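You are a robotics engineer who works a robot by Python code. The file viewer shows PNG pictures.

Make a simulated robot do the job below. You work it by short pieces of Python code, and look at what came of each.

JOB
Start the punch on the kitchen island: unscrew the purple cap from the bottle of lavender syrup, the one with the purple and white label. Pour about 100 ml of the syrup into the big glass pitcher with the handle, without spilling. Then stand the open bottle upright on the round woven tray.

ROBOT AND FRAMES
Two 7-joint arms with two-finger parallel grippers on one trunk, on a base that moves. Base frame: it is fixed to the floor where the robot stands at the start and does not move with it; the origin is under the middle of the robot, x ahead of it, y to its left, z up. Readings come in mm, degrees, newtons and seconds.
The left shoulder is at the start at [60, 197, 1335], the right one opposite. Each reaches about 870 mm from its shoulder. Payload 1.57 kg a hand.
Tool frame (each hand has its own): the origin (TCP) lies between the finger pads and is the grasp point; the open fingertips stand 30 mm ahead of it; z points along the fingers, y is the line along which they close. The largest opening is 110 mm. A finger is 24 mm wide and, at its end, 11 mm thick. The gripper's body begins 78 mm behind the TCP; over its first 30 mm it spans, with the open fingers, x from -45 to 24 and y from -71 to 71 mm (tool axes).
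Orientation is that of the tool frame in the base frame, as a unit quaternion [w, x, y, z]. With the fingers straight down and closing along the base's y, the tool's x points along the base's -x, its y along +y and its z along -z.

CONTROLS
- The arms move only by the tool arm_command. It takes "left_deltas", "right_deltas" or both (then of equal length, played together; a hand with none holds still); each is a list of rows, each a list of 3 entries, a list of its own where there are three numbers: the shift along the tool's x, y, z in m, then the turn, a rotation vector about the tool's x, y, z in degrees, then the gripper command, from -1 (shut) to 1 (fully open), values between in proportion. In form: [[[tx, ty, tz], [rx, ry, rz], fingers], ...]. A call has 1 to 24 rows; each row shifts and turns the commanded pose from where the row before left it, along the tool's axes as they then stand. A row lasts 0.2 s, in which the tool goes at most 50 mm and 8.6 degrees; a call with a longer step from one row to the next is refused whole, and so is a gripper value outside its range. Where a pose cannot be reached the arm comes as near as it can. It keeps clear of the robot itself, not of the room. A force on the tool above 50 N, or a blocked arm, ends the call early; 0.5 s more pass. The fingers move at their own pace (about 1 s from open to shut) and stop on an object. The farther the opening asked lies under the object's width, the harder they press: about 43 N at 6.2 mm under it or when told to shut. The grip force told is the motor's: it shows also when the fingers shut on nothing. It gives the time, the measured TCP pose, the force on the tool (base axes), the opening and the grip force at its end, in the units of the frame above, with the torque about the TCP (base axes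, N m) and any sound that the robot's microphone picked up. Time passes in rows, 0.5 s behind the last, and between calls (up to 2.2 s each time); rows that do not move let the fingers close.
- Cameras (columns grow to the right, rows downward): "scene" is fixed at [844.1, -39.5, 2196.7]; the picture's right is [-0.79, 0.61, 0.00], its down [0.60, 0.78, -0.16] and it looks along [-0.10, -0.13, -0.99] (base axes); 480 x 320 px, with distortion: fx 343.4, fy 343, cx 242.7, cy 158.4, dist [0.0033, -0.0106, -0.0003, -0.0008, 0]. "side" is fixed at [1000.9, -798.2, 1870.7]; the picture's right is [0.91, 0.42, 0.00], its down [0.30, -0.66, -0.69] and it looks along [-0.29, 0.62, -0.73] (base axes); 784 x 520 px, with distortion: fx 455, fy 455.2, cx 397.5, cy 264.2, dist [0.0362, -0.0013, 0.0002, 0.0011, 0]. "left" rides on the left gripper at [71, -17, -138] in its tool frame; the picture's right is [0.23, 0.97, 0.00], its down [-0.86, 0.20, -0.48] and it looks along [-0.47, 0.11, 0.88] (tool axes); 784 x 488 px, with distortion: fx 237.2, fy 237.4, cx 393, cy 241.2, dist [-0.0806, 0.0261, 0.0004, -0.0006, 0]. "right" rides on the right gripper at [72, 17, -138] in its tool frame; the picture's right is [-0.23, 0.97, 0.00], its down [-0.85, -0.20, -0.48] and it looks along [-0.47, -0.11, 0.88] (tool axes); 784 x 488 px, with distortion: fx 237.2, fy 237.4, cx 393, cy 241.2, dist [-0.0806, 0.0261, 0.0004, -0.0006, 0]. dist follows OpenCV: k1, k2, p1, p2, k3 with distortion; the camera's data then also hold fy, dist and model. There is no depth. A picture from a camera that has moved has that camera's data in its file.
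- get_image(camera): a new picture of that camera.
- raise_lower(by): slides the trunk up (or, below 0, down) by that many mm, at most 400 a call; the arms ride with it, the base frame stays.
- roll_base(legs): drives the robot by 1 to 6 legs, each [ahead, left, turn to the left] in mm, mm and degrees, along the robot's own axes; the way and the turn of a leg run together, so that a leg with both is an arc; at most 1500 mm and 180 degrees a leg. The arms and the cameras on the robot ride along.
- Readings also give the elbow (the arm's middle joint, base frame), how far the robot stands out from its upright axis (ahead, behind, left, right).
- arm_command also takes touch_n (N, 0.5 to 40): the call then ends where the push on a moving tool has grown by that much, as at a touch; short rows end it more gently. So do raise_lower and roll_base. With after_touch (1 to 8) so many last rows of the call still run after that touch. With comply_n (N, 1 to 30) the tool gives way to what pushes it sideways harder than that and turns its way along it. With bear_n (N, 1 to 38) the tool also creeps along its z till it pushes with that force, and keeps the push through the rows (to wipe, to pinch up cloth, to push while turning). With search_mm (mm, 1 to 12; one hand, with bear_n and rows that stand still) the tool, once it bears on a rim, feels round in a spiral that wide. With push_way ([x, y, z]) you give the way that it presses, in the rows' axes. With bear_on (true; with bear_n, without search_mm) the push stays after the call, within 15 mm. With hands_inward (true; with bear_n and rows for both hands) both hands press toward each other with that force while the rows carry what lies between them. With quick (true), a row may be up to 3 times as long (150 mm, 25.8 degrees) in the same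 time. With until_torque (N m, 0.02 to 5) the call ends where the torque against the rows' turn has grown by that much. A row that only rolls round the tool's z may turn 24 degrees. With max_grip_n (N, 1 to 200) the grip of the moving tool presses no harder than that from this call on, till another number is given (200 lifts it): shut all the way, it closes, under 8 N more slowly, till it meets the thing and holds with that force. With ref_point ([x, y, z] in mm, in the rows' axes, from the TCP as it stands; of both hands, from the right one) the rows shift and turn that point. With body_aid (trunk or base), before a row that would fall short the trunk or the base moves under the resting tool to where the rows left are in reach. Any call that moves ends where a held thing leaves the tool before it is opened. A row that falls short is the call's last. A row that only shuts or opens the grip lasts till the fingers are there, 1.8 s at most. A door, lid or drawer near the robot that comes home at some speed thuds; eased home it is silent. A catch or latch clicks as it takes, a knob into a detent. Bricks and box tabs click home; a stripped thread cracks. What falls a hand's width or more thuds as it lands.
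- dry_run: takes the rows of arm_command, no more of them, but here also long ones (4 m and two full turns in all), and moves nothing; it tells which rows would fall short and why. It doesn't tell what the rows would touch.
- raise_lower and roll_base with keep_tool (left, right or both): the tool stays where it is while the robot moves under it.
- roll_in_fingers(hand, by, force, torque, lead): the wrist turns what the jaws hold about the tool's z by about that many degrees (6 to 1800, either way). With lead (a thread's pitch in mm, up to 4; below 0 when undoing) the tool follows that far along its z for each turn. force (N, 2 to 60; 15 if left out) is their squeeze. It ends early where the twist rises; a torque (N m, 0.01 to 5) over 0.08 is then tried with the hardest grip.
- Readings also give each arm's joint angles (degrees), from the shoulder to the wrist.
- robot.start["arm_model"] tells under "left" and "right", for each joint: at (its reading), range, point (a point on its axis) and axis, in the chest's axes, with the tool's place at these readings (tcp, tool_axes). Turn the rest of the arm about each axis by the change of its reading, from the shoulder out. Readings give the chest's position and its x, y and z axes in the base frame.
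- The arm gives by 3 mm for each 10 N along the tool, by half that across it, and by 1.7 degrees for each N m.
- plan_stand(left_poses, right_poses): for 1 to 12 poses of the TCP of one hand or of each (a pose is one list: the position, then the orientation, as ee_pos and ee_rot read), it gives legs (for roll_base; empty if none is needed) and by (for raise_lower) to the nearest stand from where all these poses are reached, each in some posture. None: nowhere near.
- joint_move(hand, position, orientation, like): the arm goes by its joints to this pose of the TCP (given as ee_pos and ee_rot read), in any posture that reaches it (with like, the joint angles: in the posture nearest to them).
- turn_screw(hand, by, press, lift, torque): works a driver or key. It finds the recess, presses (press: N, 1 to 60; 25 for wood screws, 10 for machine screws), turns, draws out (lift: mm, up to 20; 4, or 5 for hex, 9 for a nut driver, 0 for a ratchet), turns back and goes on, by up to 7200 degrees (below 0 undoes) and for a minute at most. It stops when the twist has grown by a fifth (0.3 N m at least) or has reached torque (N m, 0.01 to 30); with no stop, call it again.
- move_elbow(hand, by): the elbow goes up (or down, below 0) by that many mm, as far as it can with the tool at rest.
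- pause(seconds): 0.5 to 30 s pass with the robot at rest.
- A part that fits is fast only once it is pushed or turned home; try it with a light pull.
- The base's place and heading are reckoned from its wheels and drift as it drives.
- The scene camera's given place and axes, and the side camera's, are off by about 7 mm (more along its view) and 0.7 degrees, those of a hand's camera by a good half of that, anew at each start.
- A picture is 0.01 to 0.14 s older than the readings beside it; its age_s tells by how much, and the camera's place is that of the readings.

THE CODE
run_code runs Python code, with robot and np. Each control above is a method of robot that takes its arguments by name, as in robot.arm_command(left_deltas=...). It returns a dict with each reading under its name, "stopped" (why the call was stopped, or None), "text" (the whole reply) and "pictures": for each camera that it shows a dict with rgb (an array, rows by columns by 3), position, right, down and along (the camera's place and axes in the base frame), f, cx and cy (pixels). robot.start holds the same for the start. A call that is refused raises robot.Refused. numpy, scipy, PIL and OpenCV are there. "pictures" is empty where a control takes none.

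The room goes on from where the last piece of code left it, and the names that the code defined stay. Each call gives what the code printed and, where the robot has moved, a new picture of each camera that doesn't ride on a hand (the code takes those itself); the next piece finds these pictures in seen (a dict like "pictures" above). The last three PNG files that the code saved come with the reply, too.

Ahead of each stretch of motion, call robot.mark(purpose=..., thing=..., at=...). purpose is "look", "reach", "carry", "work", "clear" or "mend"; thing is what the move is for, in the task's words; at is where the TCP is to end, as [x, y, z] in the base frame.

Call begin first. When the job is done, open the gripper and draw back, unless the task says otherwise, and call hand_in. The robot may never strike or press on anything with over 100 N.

Request:
begin()

```text
The code runs in /workdir/runs/start0.
clock: 0.0
left_ee_pos: [503.9, 134.5, 1428.8]
left_ee_rot: [0.001, 0.0, 1.0, 0.0]
left_contact_force: [-0.1, 1.0, 0.1]
left_wrist_torque: [0.0, -0.01, 0.01]
left_width: 110.0
left_grip_force: 0.1
left_joint angles: [-7.9, 19.9, 0.2, 65.8, -0.1, 94.3, 8.1]
left_elbow: [197.4, 178.8, 1613.1]
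right_ee_pos: [392.4, -220.1, 1465.0]
right_ee_rot: [-0.002, 0.0, 1.0, 0.0]
right_contact_force: [-0.6, -0.3, 0.4]
right_wrist_torque: [0.01, 0.01, 0.03]
right_width: 110.0
right_grip_force: 0.0
right_joint angles: [2.8, -1.8, -1.2, 86.7, 0.0, 95.1, -4.0]
right_elbow: [86.0, -196.0, 1647.0]
trunk travel left (down, up): [-830.0, 160.0]
robot x, y, heading: [-1.6, 3.1, 0.1]
stands out: [548.0, 289.0, 272.0, 292.0]
chest position: [2.7, -0.9, 1333.3]
chest axes: [[1.0, 0.0, -0.0018], [0.0, 1.0, 0.0003], [0.0018, -0.0003, 1.0]]
at 0 s; pictures: scene, side
```

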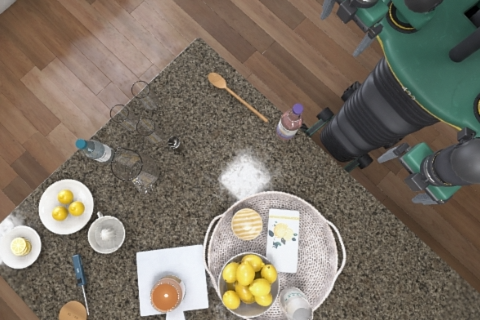

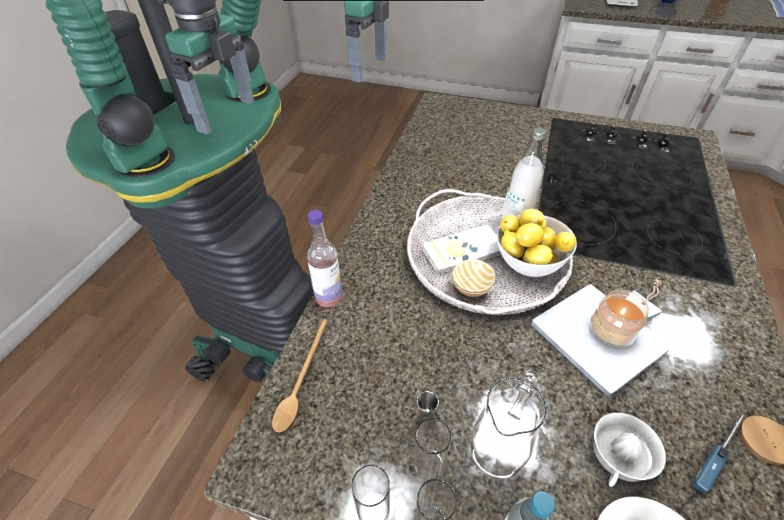

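```python
from PIL import Image
import cv2, json
print(robot.start.keys())
print(robot.start['arm_model'])
P=robot.start['pictures']
for k in P: print(k,{a:b for a,b in P[k].items() if a!='rgb'})
def crop(p,box,s,name):
    im=Image.fromarray(p['rgb']).crop(box); im=im.resize((int(im.width*s),int(im.height*s)),Image.LANCZOS); im.save(name)
crop(P['scene'],(0,0,480,320),3,'scene.png')
L=robot.get_image(camera='left'); R=robot.get_image(camera='right')
print(L['text'])
Image.fromarray(L['pictures']['left']['rgb']).resize((1568,976),Image.LANCZOS).save('l.png');Image.fromarray(R['pictures']['right']['rgb']).resize((1568,976),Image.LANCZOS).save('r.png')
```

```text
dict_keys(['stopped', 'text', 'clock', 'left_ee_pos', 'left_ee_rot', 'left_contact_force', 'left_wrist_torque', 'left_width', 'left_grip_force', 'left_joint angles', 'left_elbow', 'right_ee_pos', 'right_ee_rot', 'right_contact_force', 'right_wrist_torque', 'right_width', 'right_grip_force', 'right_joint angles', 'right_elbow', 'trunk travel left (down, up)', 'robot x, y, heading', 'stands out', 'chest position', 'chest axes', 'pictures', 'arm_model'])
{'left': {'at': [-7.87, 19.87, 0.24, 65.75, -0.09, 94.32, 8.08], 'range': [[-129.0, 129.0], [-18.0, 155.0], [-147.0, 147.0], [2.0, 147.0], [-164.0, 164.0], [-115.0, 115.0], [-172.0, 172.0]], 'point': [[57.7, 197.5, -99.0], [57.6, 197.5, 1.0], [88.8, 193.2, 88.7], [194.7, 178.4, 281.3], [289.6, 165.0, 324.5], [497.3, 135.5, 340.9], [497.5, 135.5, 270.9]], 'axis': [[-0.0018, 0.0003, 1.0], [0.1369, 0.9906, 0.0], [-0.335, 0.0463, -0.9411], [0.1407, 0.99, -0.0014], [-0.987, 0.1402, -0.0782], [0.1406, 0.9901, 0.0001], [-0.0029, 0.0003, 1.0]], 'slides': [False, False, False, False, False, False, False], 'tcp': [498.0, 135.4, 97.9], 'tool_axes': [[-1.0, 0.0, -0.0029], [0.0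, 1.0, -0.0003], [0.0029, -0.0003, -1.0]]}, 'right': {'at': [2.75, -1.78, -1.21, 86.65, -0.04, 95.08, -3.96], 'range': [[-129.0, 129.0], [-18.0, 155.0], [-147.0, 147.0], [2.0, 147.0], [-164.0, 164.0], [-115.0, 115.0], [-172.0, 172.0]], 'point': [[57.7, -196.9, -98.9], [57.6, -196.8, 1.1], [54.5, -196.7, 94.3], [82.7, -198.7, 312.7], [177.8, -205.4, 357.1], [386.8, -219.8, 376.3], [387.0, -219.8, 306.3]], 'axis': [[0.0018, -0.0003, -1.0], [0.048, 0.9988, -0.0002], [-0.0329, 0.0018, 0.9995], [0.069, 0.9976, 0.0005], [0.9934, -0.0688, 0.0913], [0.0691, 0.9976, -0.0001], [0.0028, -0.0003, -1.0]], 'slides': [False, False, False, False, False, False, False], 'tcp': [387.5, -219.9, 133.3], 'tool_axes': [[-1.0, -0.0001, -0.0028], [-0.0001, 1.0, -0.0003], [0.0028, -0.0003, -1.0]]}}
scene {'position': array([ 844.1,  -39.5, 2196.7]), 'right': array([-0.792 ,  0.6106,  0.    ]), 'down': array([ 0.6022,  0.7811, -0.1647]), 'along': array([-0.1006, -0.1304, -0.9863]), 'f': 343.4, 'cx': 242.7, 'cy': 158.4, 'fy': 343.0, 'dist': array([ 0.0033, -0.0106, -0.0003, -0.0008,  0.    ]), 'model': 'radial', 'age_s': 0.033}
right {'position': array([ 320.4, -204.2, 1603.3]), 'right': array([2.27e-01, 9.74e-01, 3.00e-04]), 'down': array([ 0.8555, -0.1995,  0.4779]), 'along': array([ 0.4655, -0.1082, -0.8784]), 'f': 237.2, 'cx': 393.0, 'cy': 241.2, 'fy': 237.4, 'dist': array([-0.0806,  0.0261,  0.0004, -0.0006,  0.    ]), 'model': 'radial', 'age_s': 0.016}
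left {'position': array([ 434.5,  117.5, 1567.7]), 'right': array([-0.2278,  0.9737,  0.0026]), 'down': array([0.8559, 0.199 , 0.4774]), 'along': array([ 0.4643,  0.1111, -0.8787]), 'f': 237.2, 'cx': 393.0, 'cy': 241.2, 'fy': 237.4, 'dist': array([-0.0806,  0.0261,  0.0004, -0.0006,  0.    ]), 'model': 'radial', 'age_s': 0.049}
side {'position': array([1000.9, -798.2, 1870.7]), 'right': array([0.9082, 0.4185, 0.    ]), 'down': array([ 0.3043, -0.6606, -0.6863]), 'along': array([-0.2872,  0.6234, -0.7273]), 'f': 455.0, 'cx': 397.5, 'cy': 264.2, 'fy': 455.2, 'dist': array([ 0.0362, -0.0013,  0.0002,  0.0011,  0.    ]), 'model': 'radial', 'age_s': 0.024}
taken
at 0 s; pictures: scene.png, l.png, r.png
```

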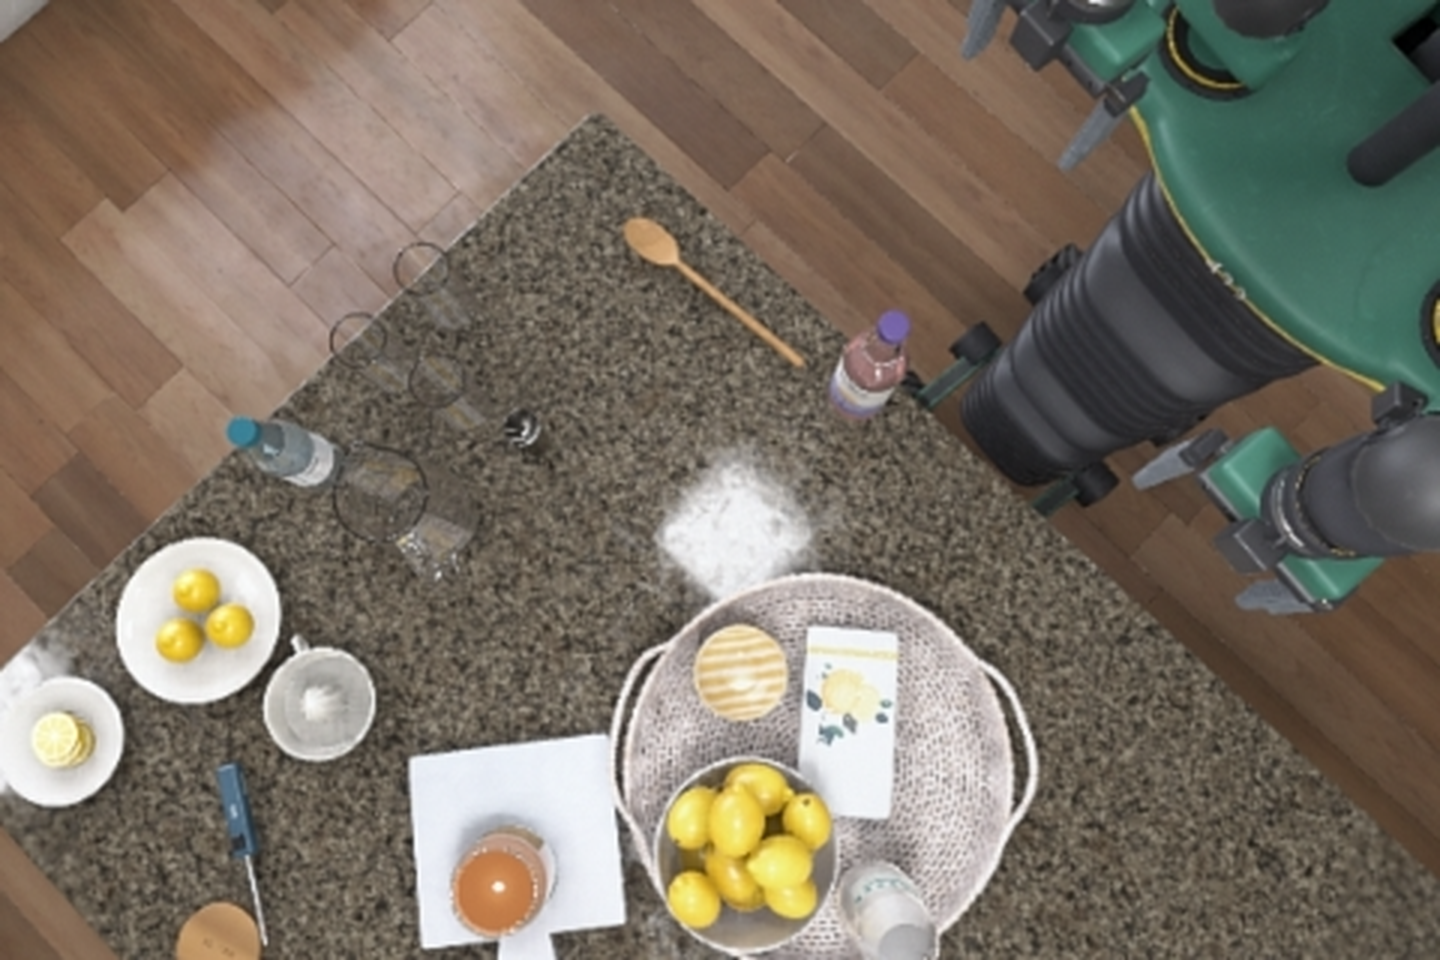

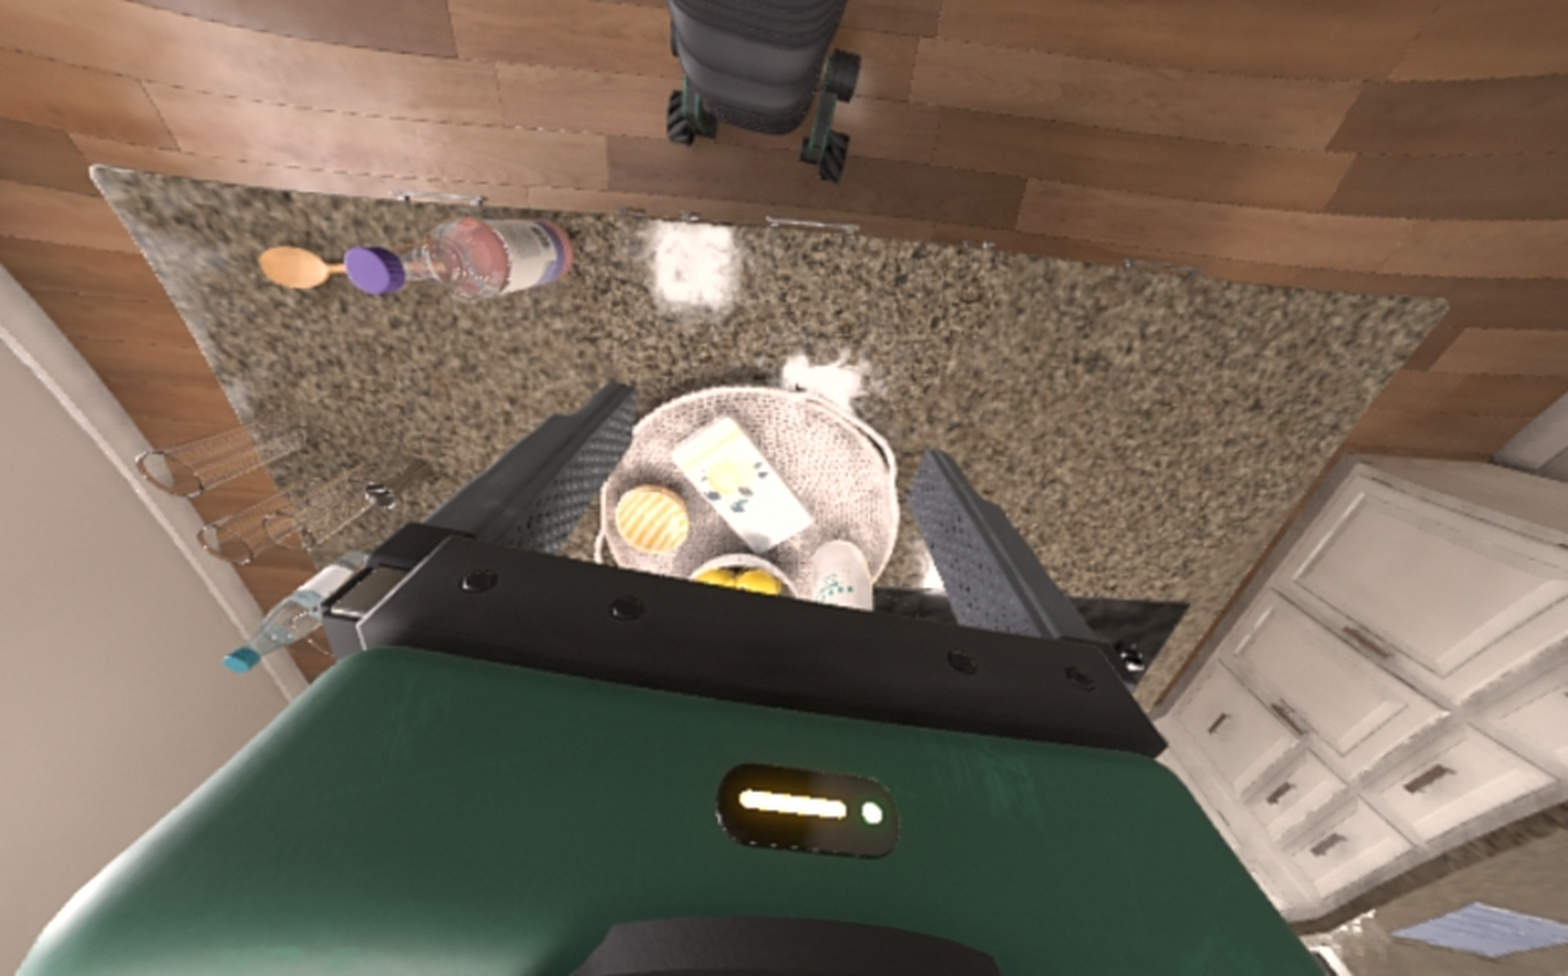

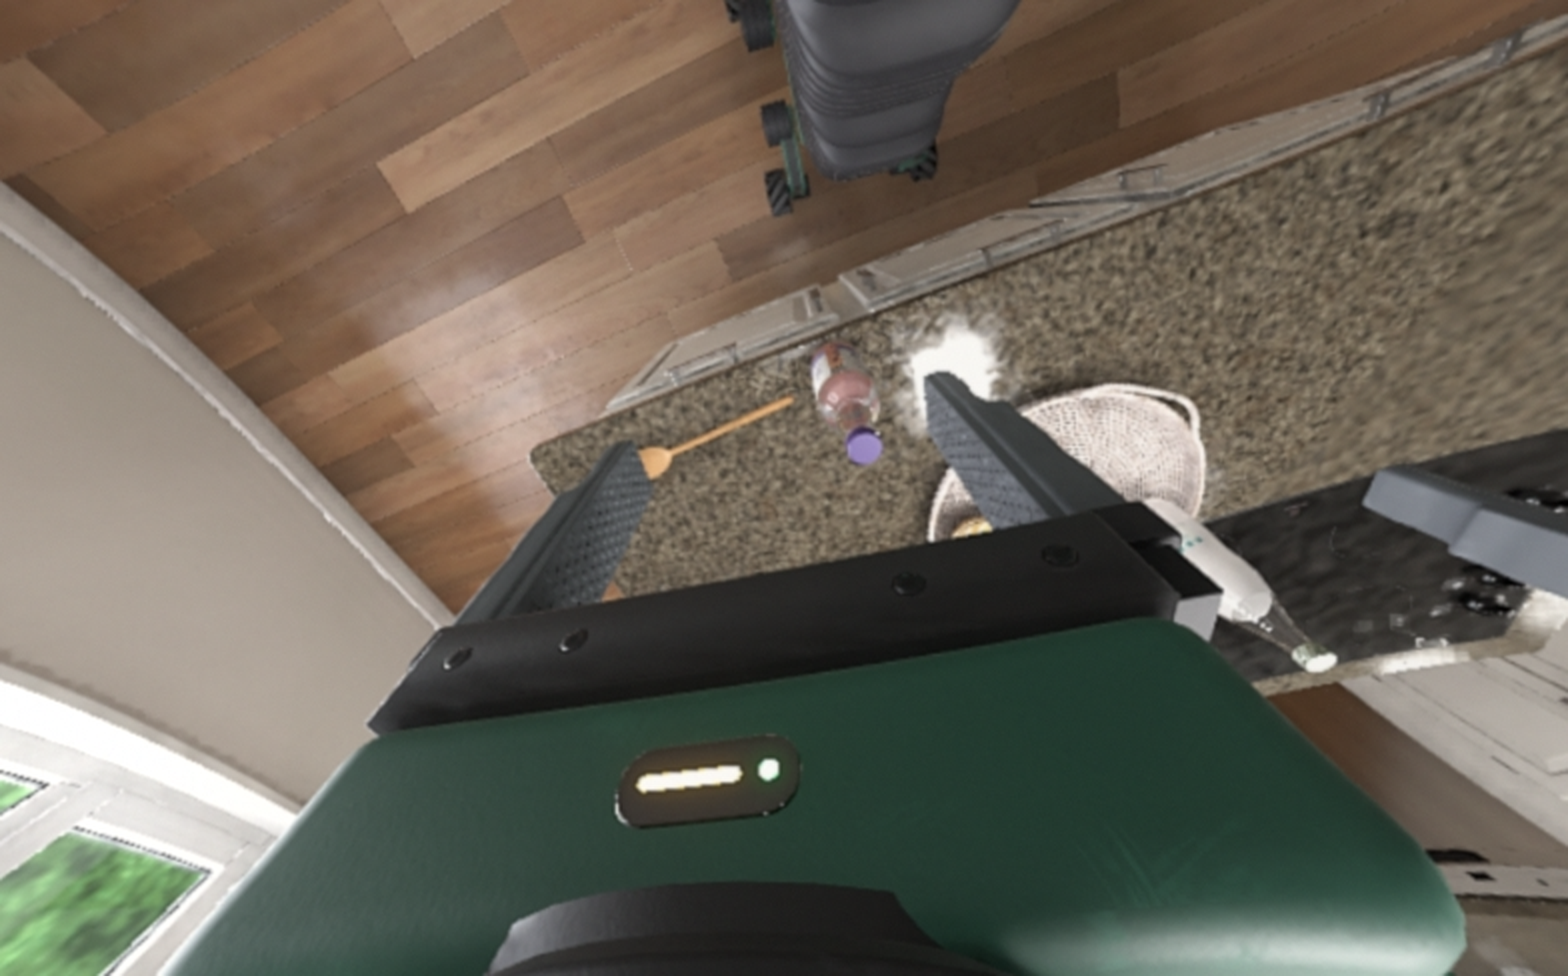

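```python
from scipy.spatial.transform import Rotation as Rot, Slerp
from PIL import ImageDraw
P0=dict(P); 
def avg(cam,n=6):
    ps=[robot.get_image(camera=cam)['pictures'][cam] for i in range(n)]
    p=dict(ps[-1]); p['rgb']=np.mean([q['rgb'].astype(float) for q in ps],0).round().astype(np.uint8); return p
for c in ['scene','side','left','right']: P0[c]=avg(c,4)
def Kd(p): return np.array([[p['f'],0,p['cx']],[0,p['fy'],p['cy']],[0,0,1.]]),np.array(p['dist'],float)
def Rm(p): return np.array([p['right'],p['down'],p['along']],float)
def ray(p,uv):
    K,d=Kd(p); n=cv2.undistortPointsIter(np.array([[uv]],float),K,d,None,None,(3,100,1e-9))[0,0]
    v=Rm(p).T@np.array([n[0],n[1],1]); return np.array(p['position'],float),v/np.linalg.norm(v)
def proj(p,X):
    X=np.atleast_2d(np.array(X,float)); K,d=Kd(p); c=(X-p['position'])@Rm(p).T
    return cv2.projectPoints(c,np.zeros(3),np.zeros(3),K,d)[0][:,0]
def onz(p,uv,z):
    o,v=ray(p,uv); return o+v*(z-o[2])/v[2]
def tri(obs):
    A=np.zeros((3,3));b=np.zeros(3)
    for p,uv in obs:
        o,v=ray(p,uv); M=np.eye(3)-np.outer(v,v);A+=M;b+=M@o
    X=np.linalg.solve(A,b); return X,[ (proj(p,X)[0]-uv).round(1).tolist() for p,uv in obs]
def zoom(p,box,s,name=None,pts=None,lines=None,step=10,gain=1):
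    a=p['rgb']
    im=Image.fromarray(a).crop(box); im=im.resize((int(im.width*s),int(im.height*s)),Image.BICUBIC)
    if gain!=1: im=Image.fromarray((255*(np.array(im)/255.)**(1/gain)).astype(np.uint8))
    d=ImageDraw.Draw(im)
    f=lambda u,v:((u+.5-box[0])*s,(v+.5-box[1])*s)
    for u in range(-(-box[0]//step)*step,box[2],step):
        x=f(u,0)[0]; d.line([(x,0),(x,6)],fill='yellow'); d.text((x-8,8),str(u),fill='yellow')
    for v in range(-(-box[1]//step)*step,box[3],step):
        y=f(0,v)[1]; d.line([(0,y),(6,y)],fill='yellow'); d.text((8,y-5),str(v),fill='yellow')
    for q in (pts if pts is not None else []):
        x,y=f(*q); d.ellipse([x-1.5,y-1.5,x+1.5,y+1.5],fill='red')
    for l in (lines or []):
        d.line([f(*q) for q in l],fill=(0,255,0))
    if name: im.save(name)
    return im
def cat(ims,name):
    W=sum(i.width for i in ims);H=max(i.height for i in ims);o=Image.new('RGB',(W,H));x=0
    for i in ims:o.paste(i,(x,0));x+=i.width
    o.save(name)
cat([zoom(P0['side'],(290,200,360,320),8),zoom(P0['scene'],(260,90,320,150),12)],'a.png')
cat([zoom(P0['left'],(160,90,300,170),7),zoom(P0['right'],(390,160,460,245),9)],'b.png')
cat([zoom(P0['side'],(400,360,570,520),5),zoom(P0['scene'],(95,110,195,210),8)],'c.png')
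```

```text
at 0 s; pictures: a.png, b.png, c.png
```

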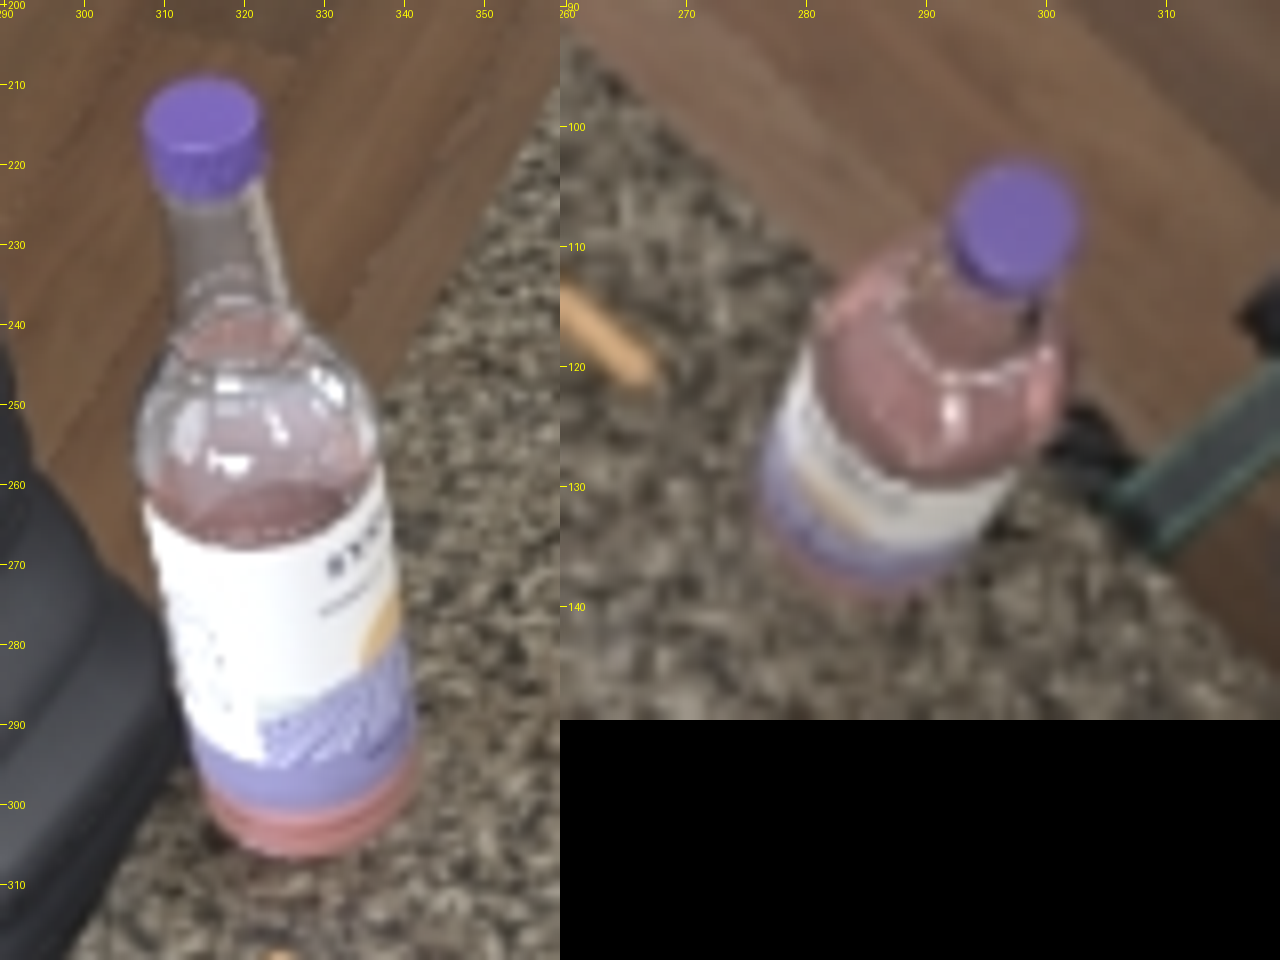

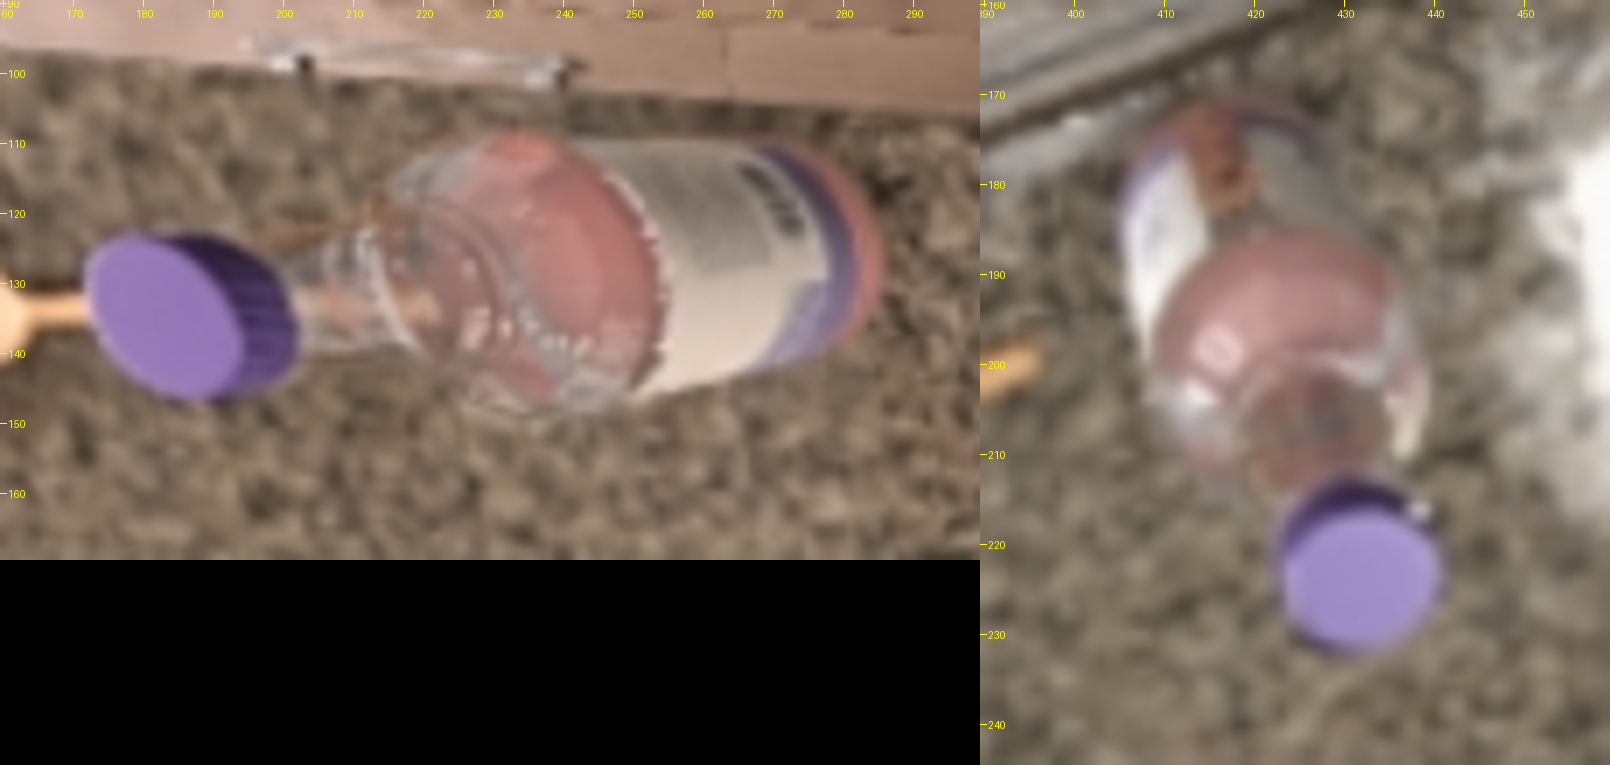

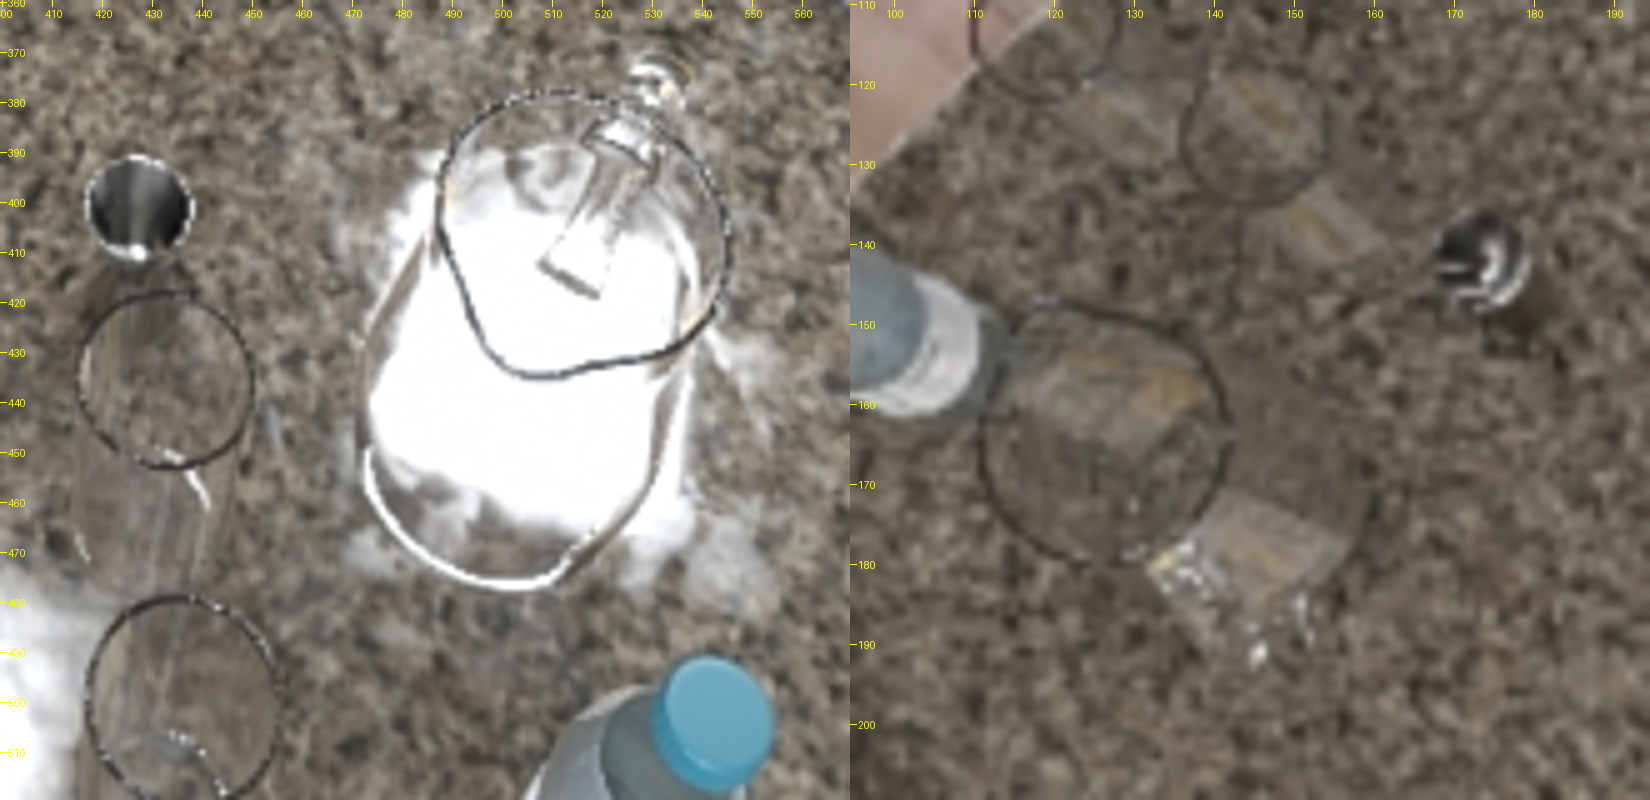

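```python
S,C,Lc,Rc=P0['side'],P0['scene'],P0['left'],P0['right']
print('cap',tri([(S,(314.8,213.8)),(C,(297.7,108)),(Lc,(182.8,134.7)),(Rc,(431.8,223.6))]))
print('cap SC',tri([(S,(314.8,213.8)),(C,(297.7,108))]))
print('cap LR',tri([(Lc,(182.8,134.7)),(Rc,(431.8,223.6))]))
print('corner',tri([(S,(204,494)),(C,(199,37.5)),(Lc,(45,83)),(Rc,(264,227))]))
print('jigger',tri([(S,(427.3,401)),(C,(173.4,142)),(Lc,(189,247))]))
print('bluecap',tri([(S,(543,503)),(C,(80,143.5)),(Lc,(118,332))]))
print('pitcher',tri([(S,(516.5,405.5)),(C,(126.2,164.7))]))
print('glass',tri([(S,(432.8,435.5)),(C,(145,126))]))
print('glass',tri([(S,(436.2,500)),(C,(118.8,113))]))
def ortho(p,z,x0=300,x1=1400,y0=-800,y1=800,res=1.5):
    xs=np.arange(x1,x0,-res);ys=np.arange(y1,y0,-res)
    Y,X=np.meshgrid(ys,xs); pts=np.stack([X,Y,np.full_like(X,z)],-1).reshape(-1,3)
    c=(pts-p['position'])@Rm(p).T; x=c[:,0]/c[:,2];y=c[:,1]/c[:,2];r2=x*x+y*y;k1,k2,p1,p2,_=p['dist']
    g=1+k1*r2+k2*r2*r2; u=(x*g+2*p1*x*y+p2*(r2+2*x*x))*p['f']+p['cx']; v=(y*g+p1*(r2+2*y*y)+2*p2*x*y)*p['fy']+p['cy']
    u=u.reshape(X.shape).astype(np.float32);v=v.reshape(X.shape).astype(np.float32)
    return cv2.remap(p['rgb'],u,v,cv2.INTER_CUBIC),u,v
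```

```text
cap (array([ 516.58374195, -178.65253016, 1211.51199106]), [[0.9, 3.1], [3.5, 2.2], [-6.2, -4.9], [-0.9, 4.2]])
cap SC (array([ 525.10239573, -188.13291333, 1230.23375882]), [[0.8, 0.2], [0.3, -0.5]])
cap LR (array([ 518.91751487, -176.0548914 , 1201.60061059]), [[1.4, -3.2], [-0.1, 2.7]])
corner (array([ 546.47924677, -694.99746957,  913.57875319]), [[2.3, 3.7], [2.7, 1.6], [-7.6, -5.8], [-0.6, 2.6]])
jigger (array([ 879.11112248, -382.67884202, 1009.81559567]), [[1.7, 1.9], [2.0, 1.8], [-3.8, -0.5]])
bluecap (array([1111.17456562, -519.07739867, 1140.90789322]), [[3.4, 1.3], [1.7, 2.2], [-4.8, -0.8]])
pitcher (array([1034.83752964, -385.38950349, 1137.42548906]), [[0.5, 0.0], [0.2, -0.2]])
glass (array([ 919.99106976, -472.07546648, 1085.68782159]), [[0.9, 0.2], [0.3, -0.4]])
glass (array([ 963.19453509, -564.12737134, 1082.42109603]), [[1.5, 0.3], [0.5, -0.5]])
at 0 s; pictures: none, as the robot has not moved
```

```python
O={k:ortho(P0[k],915,x0=400,x1=1400,y0=-750,y1=750,res=2) for k in P0}
cat([Image.fromarray(O[k][0]) for k in ['side','scene']],'a.png')
cat([Image.fromarray(O[k][0]) for k in ['left','right']],'b.png')
cat([zoom(S,(160,0,400,150),5),zoom(C,(310,0,480,220),4,step=20)],'c.png')
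```

```text
at 0 s; pictures: a.png, b.png, c.png
```

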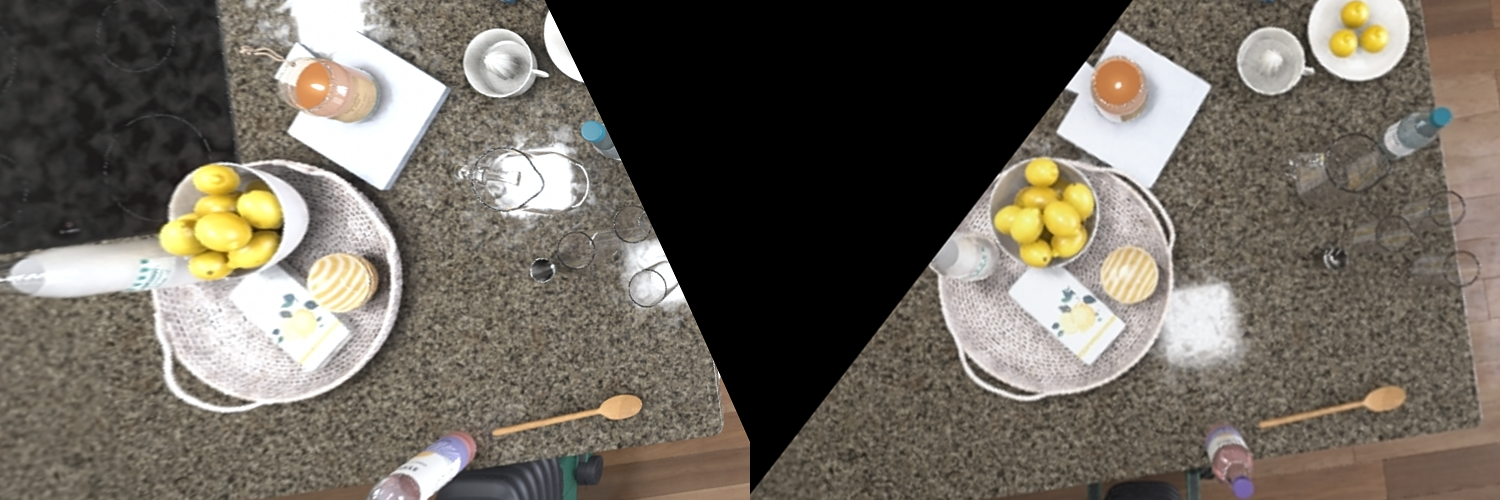

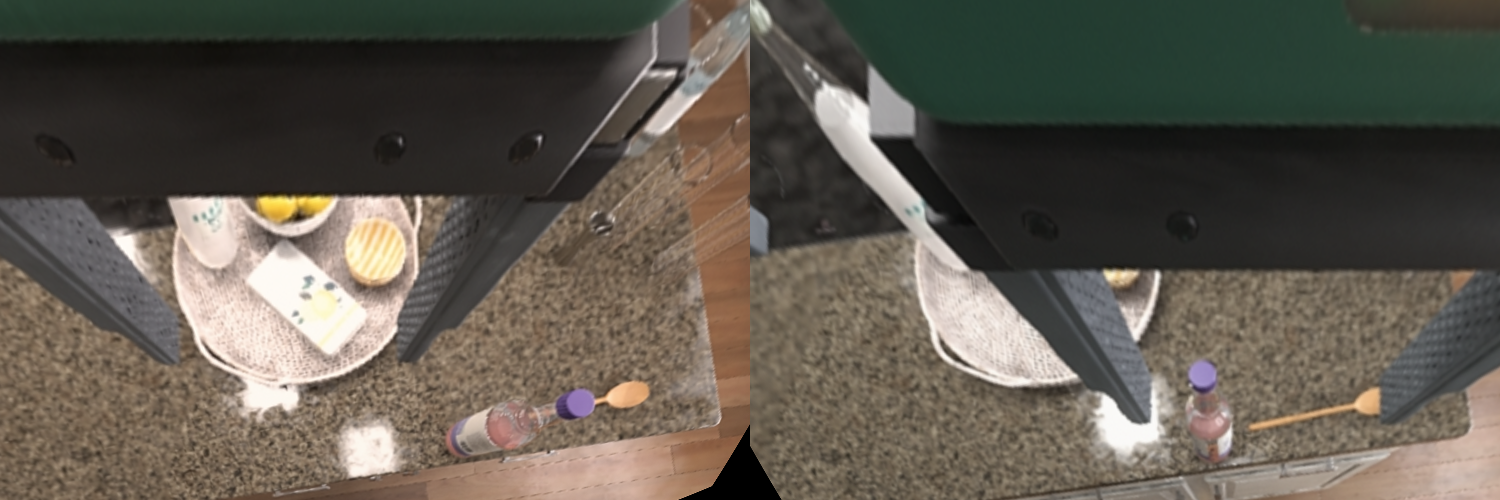

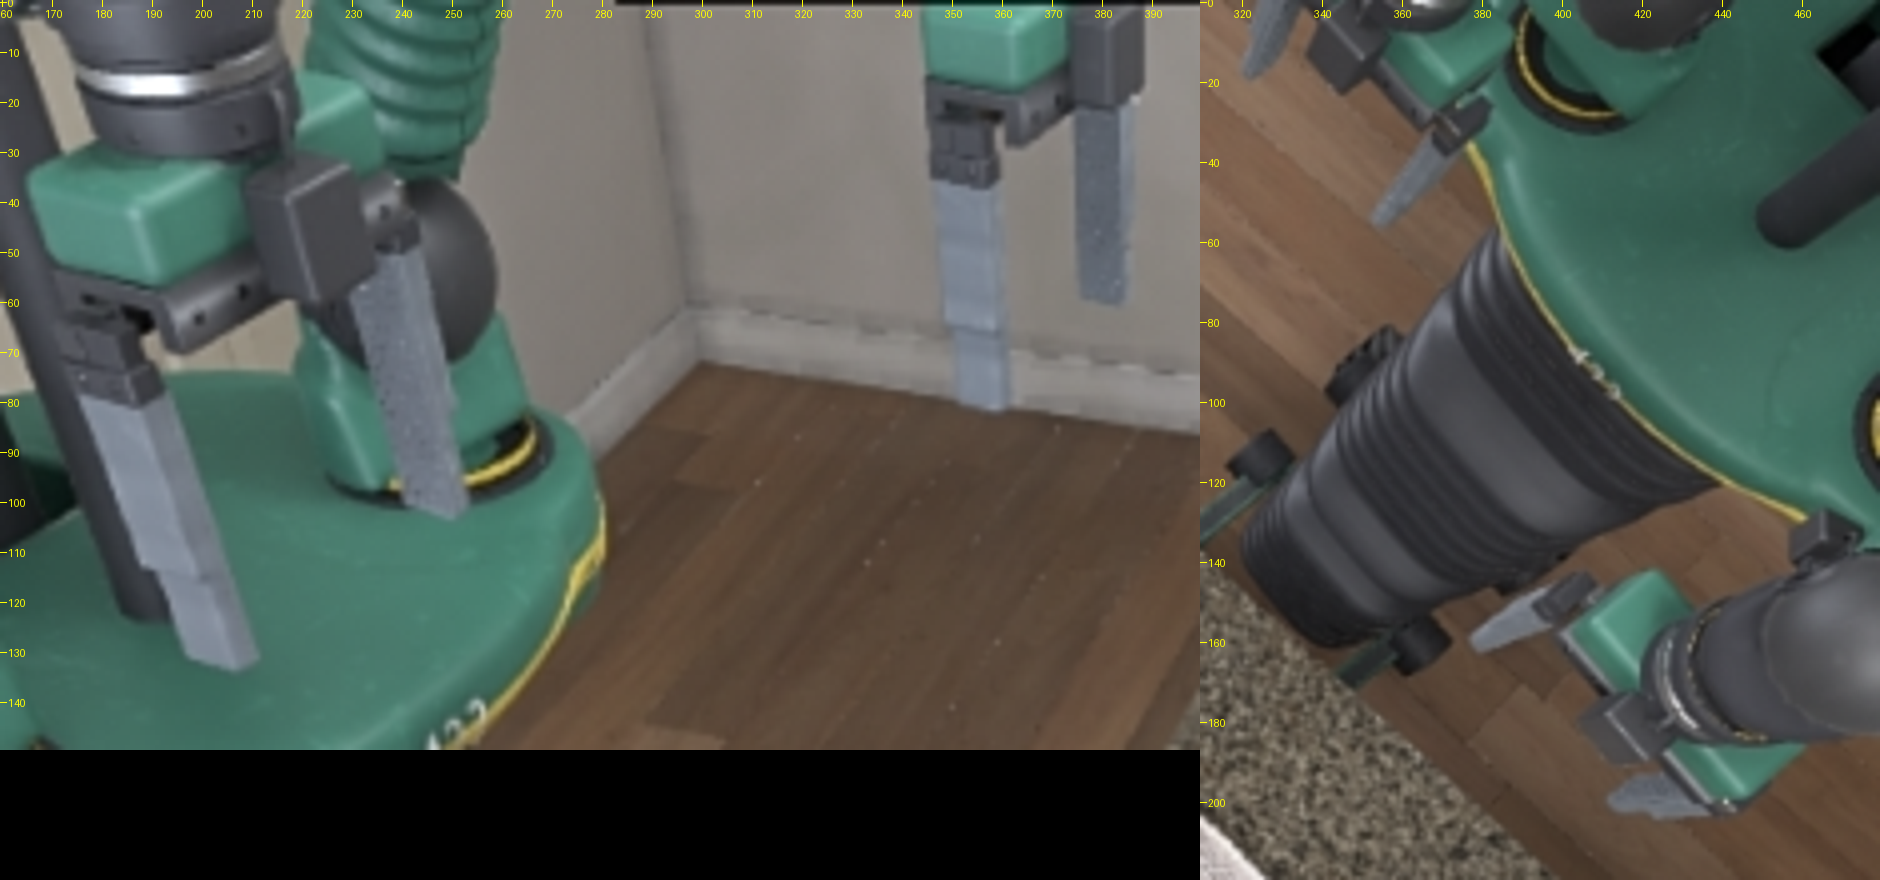

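```python
from scipy.optimize import least_squares
def q2R(q): return Rot.from_quat([q[1],q[2],q[3],q[0]])
def R2q(R): q=R.as_quat(); return [float(q[3]),float(q[0]),float(q[1]),float(q[2])]
def hp(a):
    g=cv2.cvtColor(a,cv2.COLOR_RGB2GRAY).astype(np.float32); return cv2.GaussianBlur(g,(0,0),1.0)-cv2.GaussianBlur(g,(0,0),5)
def granite(a):
    b=cv2.GaussianBlur(a,(0,0),2.5).astype(int); r,g,bl=b[...,0],b[...,1],b[...,2]
    return (r>60)&(r<165)&(r-bl>8)&(r-bl<42)&(r-g<20)&(r-g>0)
def matches(O,ref,others,h=14,sr=18,stp=22,th=0.55):
    H={k:hp(O[k][0]) for k in [ref]+others}; G={k:granite(O[k][0]) for k in H}; out=[]
    n,m=H[ref].shape
    for i in range(h+sr,n-h-sr,stp):
        for j in range(h+sr,m-h-sr,stp):
            if G[ref][i-h:i+h+1,j-h:j+h+1].mean()<0.93: continue
            T=H[ref][i-h:i+h+1,j-h:j+h+1]; ob={ref:(float(O[ref][1][i,j]),float(O[ref][2][i,j]))}
            for k in others:
                if G[k][i-h:i+h+1,j-h:j+h+1].mean()<0.7: continue
                r=cv2.matchTemplate(H[k][i-h-sr:i+h+sr+1,j-h-sr:j+h+sr+1],T,cv2.TM_CCOEFF_NORMED)
                a,b=np.unravel_index(r.argmax(),r.shape)
                if r.max()<th or min(a,b)==0 or max(a,b)>=2*sr: continue
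                da=.5*(r[a-1,b]-r[a+1,b])/(r[a-1,b]-2*r[a,b]+r[a+1,b]);db=.5*(r[a,b-1]-r[a,b+1])/(r[a,b-1]-2*r[a,b]+r[a,b+1])
                c=(float(j+b-sr+db),float(i+a-sr+da))
                ob[k]=(float(cv2.getRectSubPix(O[k][1],(1,1),c)[0,0]),float(cv2.getRectSubPix(O[k][2],(1,1),c)[0,0]))
            if len(ob)>1: out.append(ob)
    return out
M=matches(O,'side',['scene','left','right'])
print(len(M),{k:sum(k in m for m in M) for k in P0})
st=robot.start
def tips(st,h):
    R=q2R(st[h+'_ee_rot']);p=np.array(st[h+'_ee_pos']);w=st[h+'_width']/2
    return [p+R.apply([0,s*(w+5),30]) for s in (-1,1)]
for h in ['left','right']:
    for k in ['side','scene',h]: print(h,k,proj(P0[k],tips(st,h)).round(1).tolist())
def tipbox(st,h):
    R=q2R(st[h+'_ee_rot']);p=np.array(st[h+'_ee_pos']);w=st[h+'_width']/2
    return [p+R.apply([[x,s*(w+y),30] for x,y in [(-10,0),(10,0),(10,11),(-10,11),(-10,0)]]) for s in (-1,1)]
cat([zoom(Lc,(270,170,510,280),6,lines=[proj(Lc,b) for b in tipbox(st,'left')])],'a.png')
cat([zoom(Rc,(270,170,510,280),6,lines=[proj(Rc,b) for b in tipbox(st,'right')])],'b.png')
```

```text
174 {'scene': 104, 'right': 110, 'left': 103, 'side': 174}
left side [[359.3, 84.8], [382.7, 63.8]]
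left scene [[387.0, 165.0], [421.5, 205.8]]
left left [[315.4, 201.5], [466.0, 233.9]]
right side [[208.5, 135.6], [250.4, 105.6]]
right scene [[330.1, 19.8], [362.7, 56.7]]
right right [[321.3, 236.5], [471.7, 204.3]]
at 0 s; pictures: a.png, b.png
```

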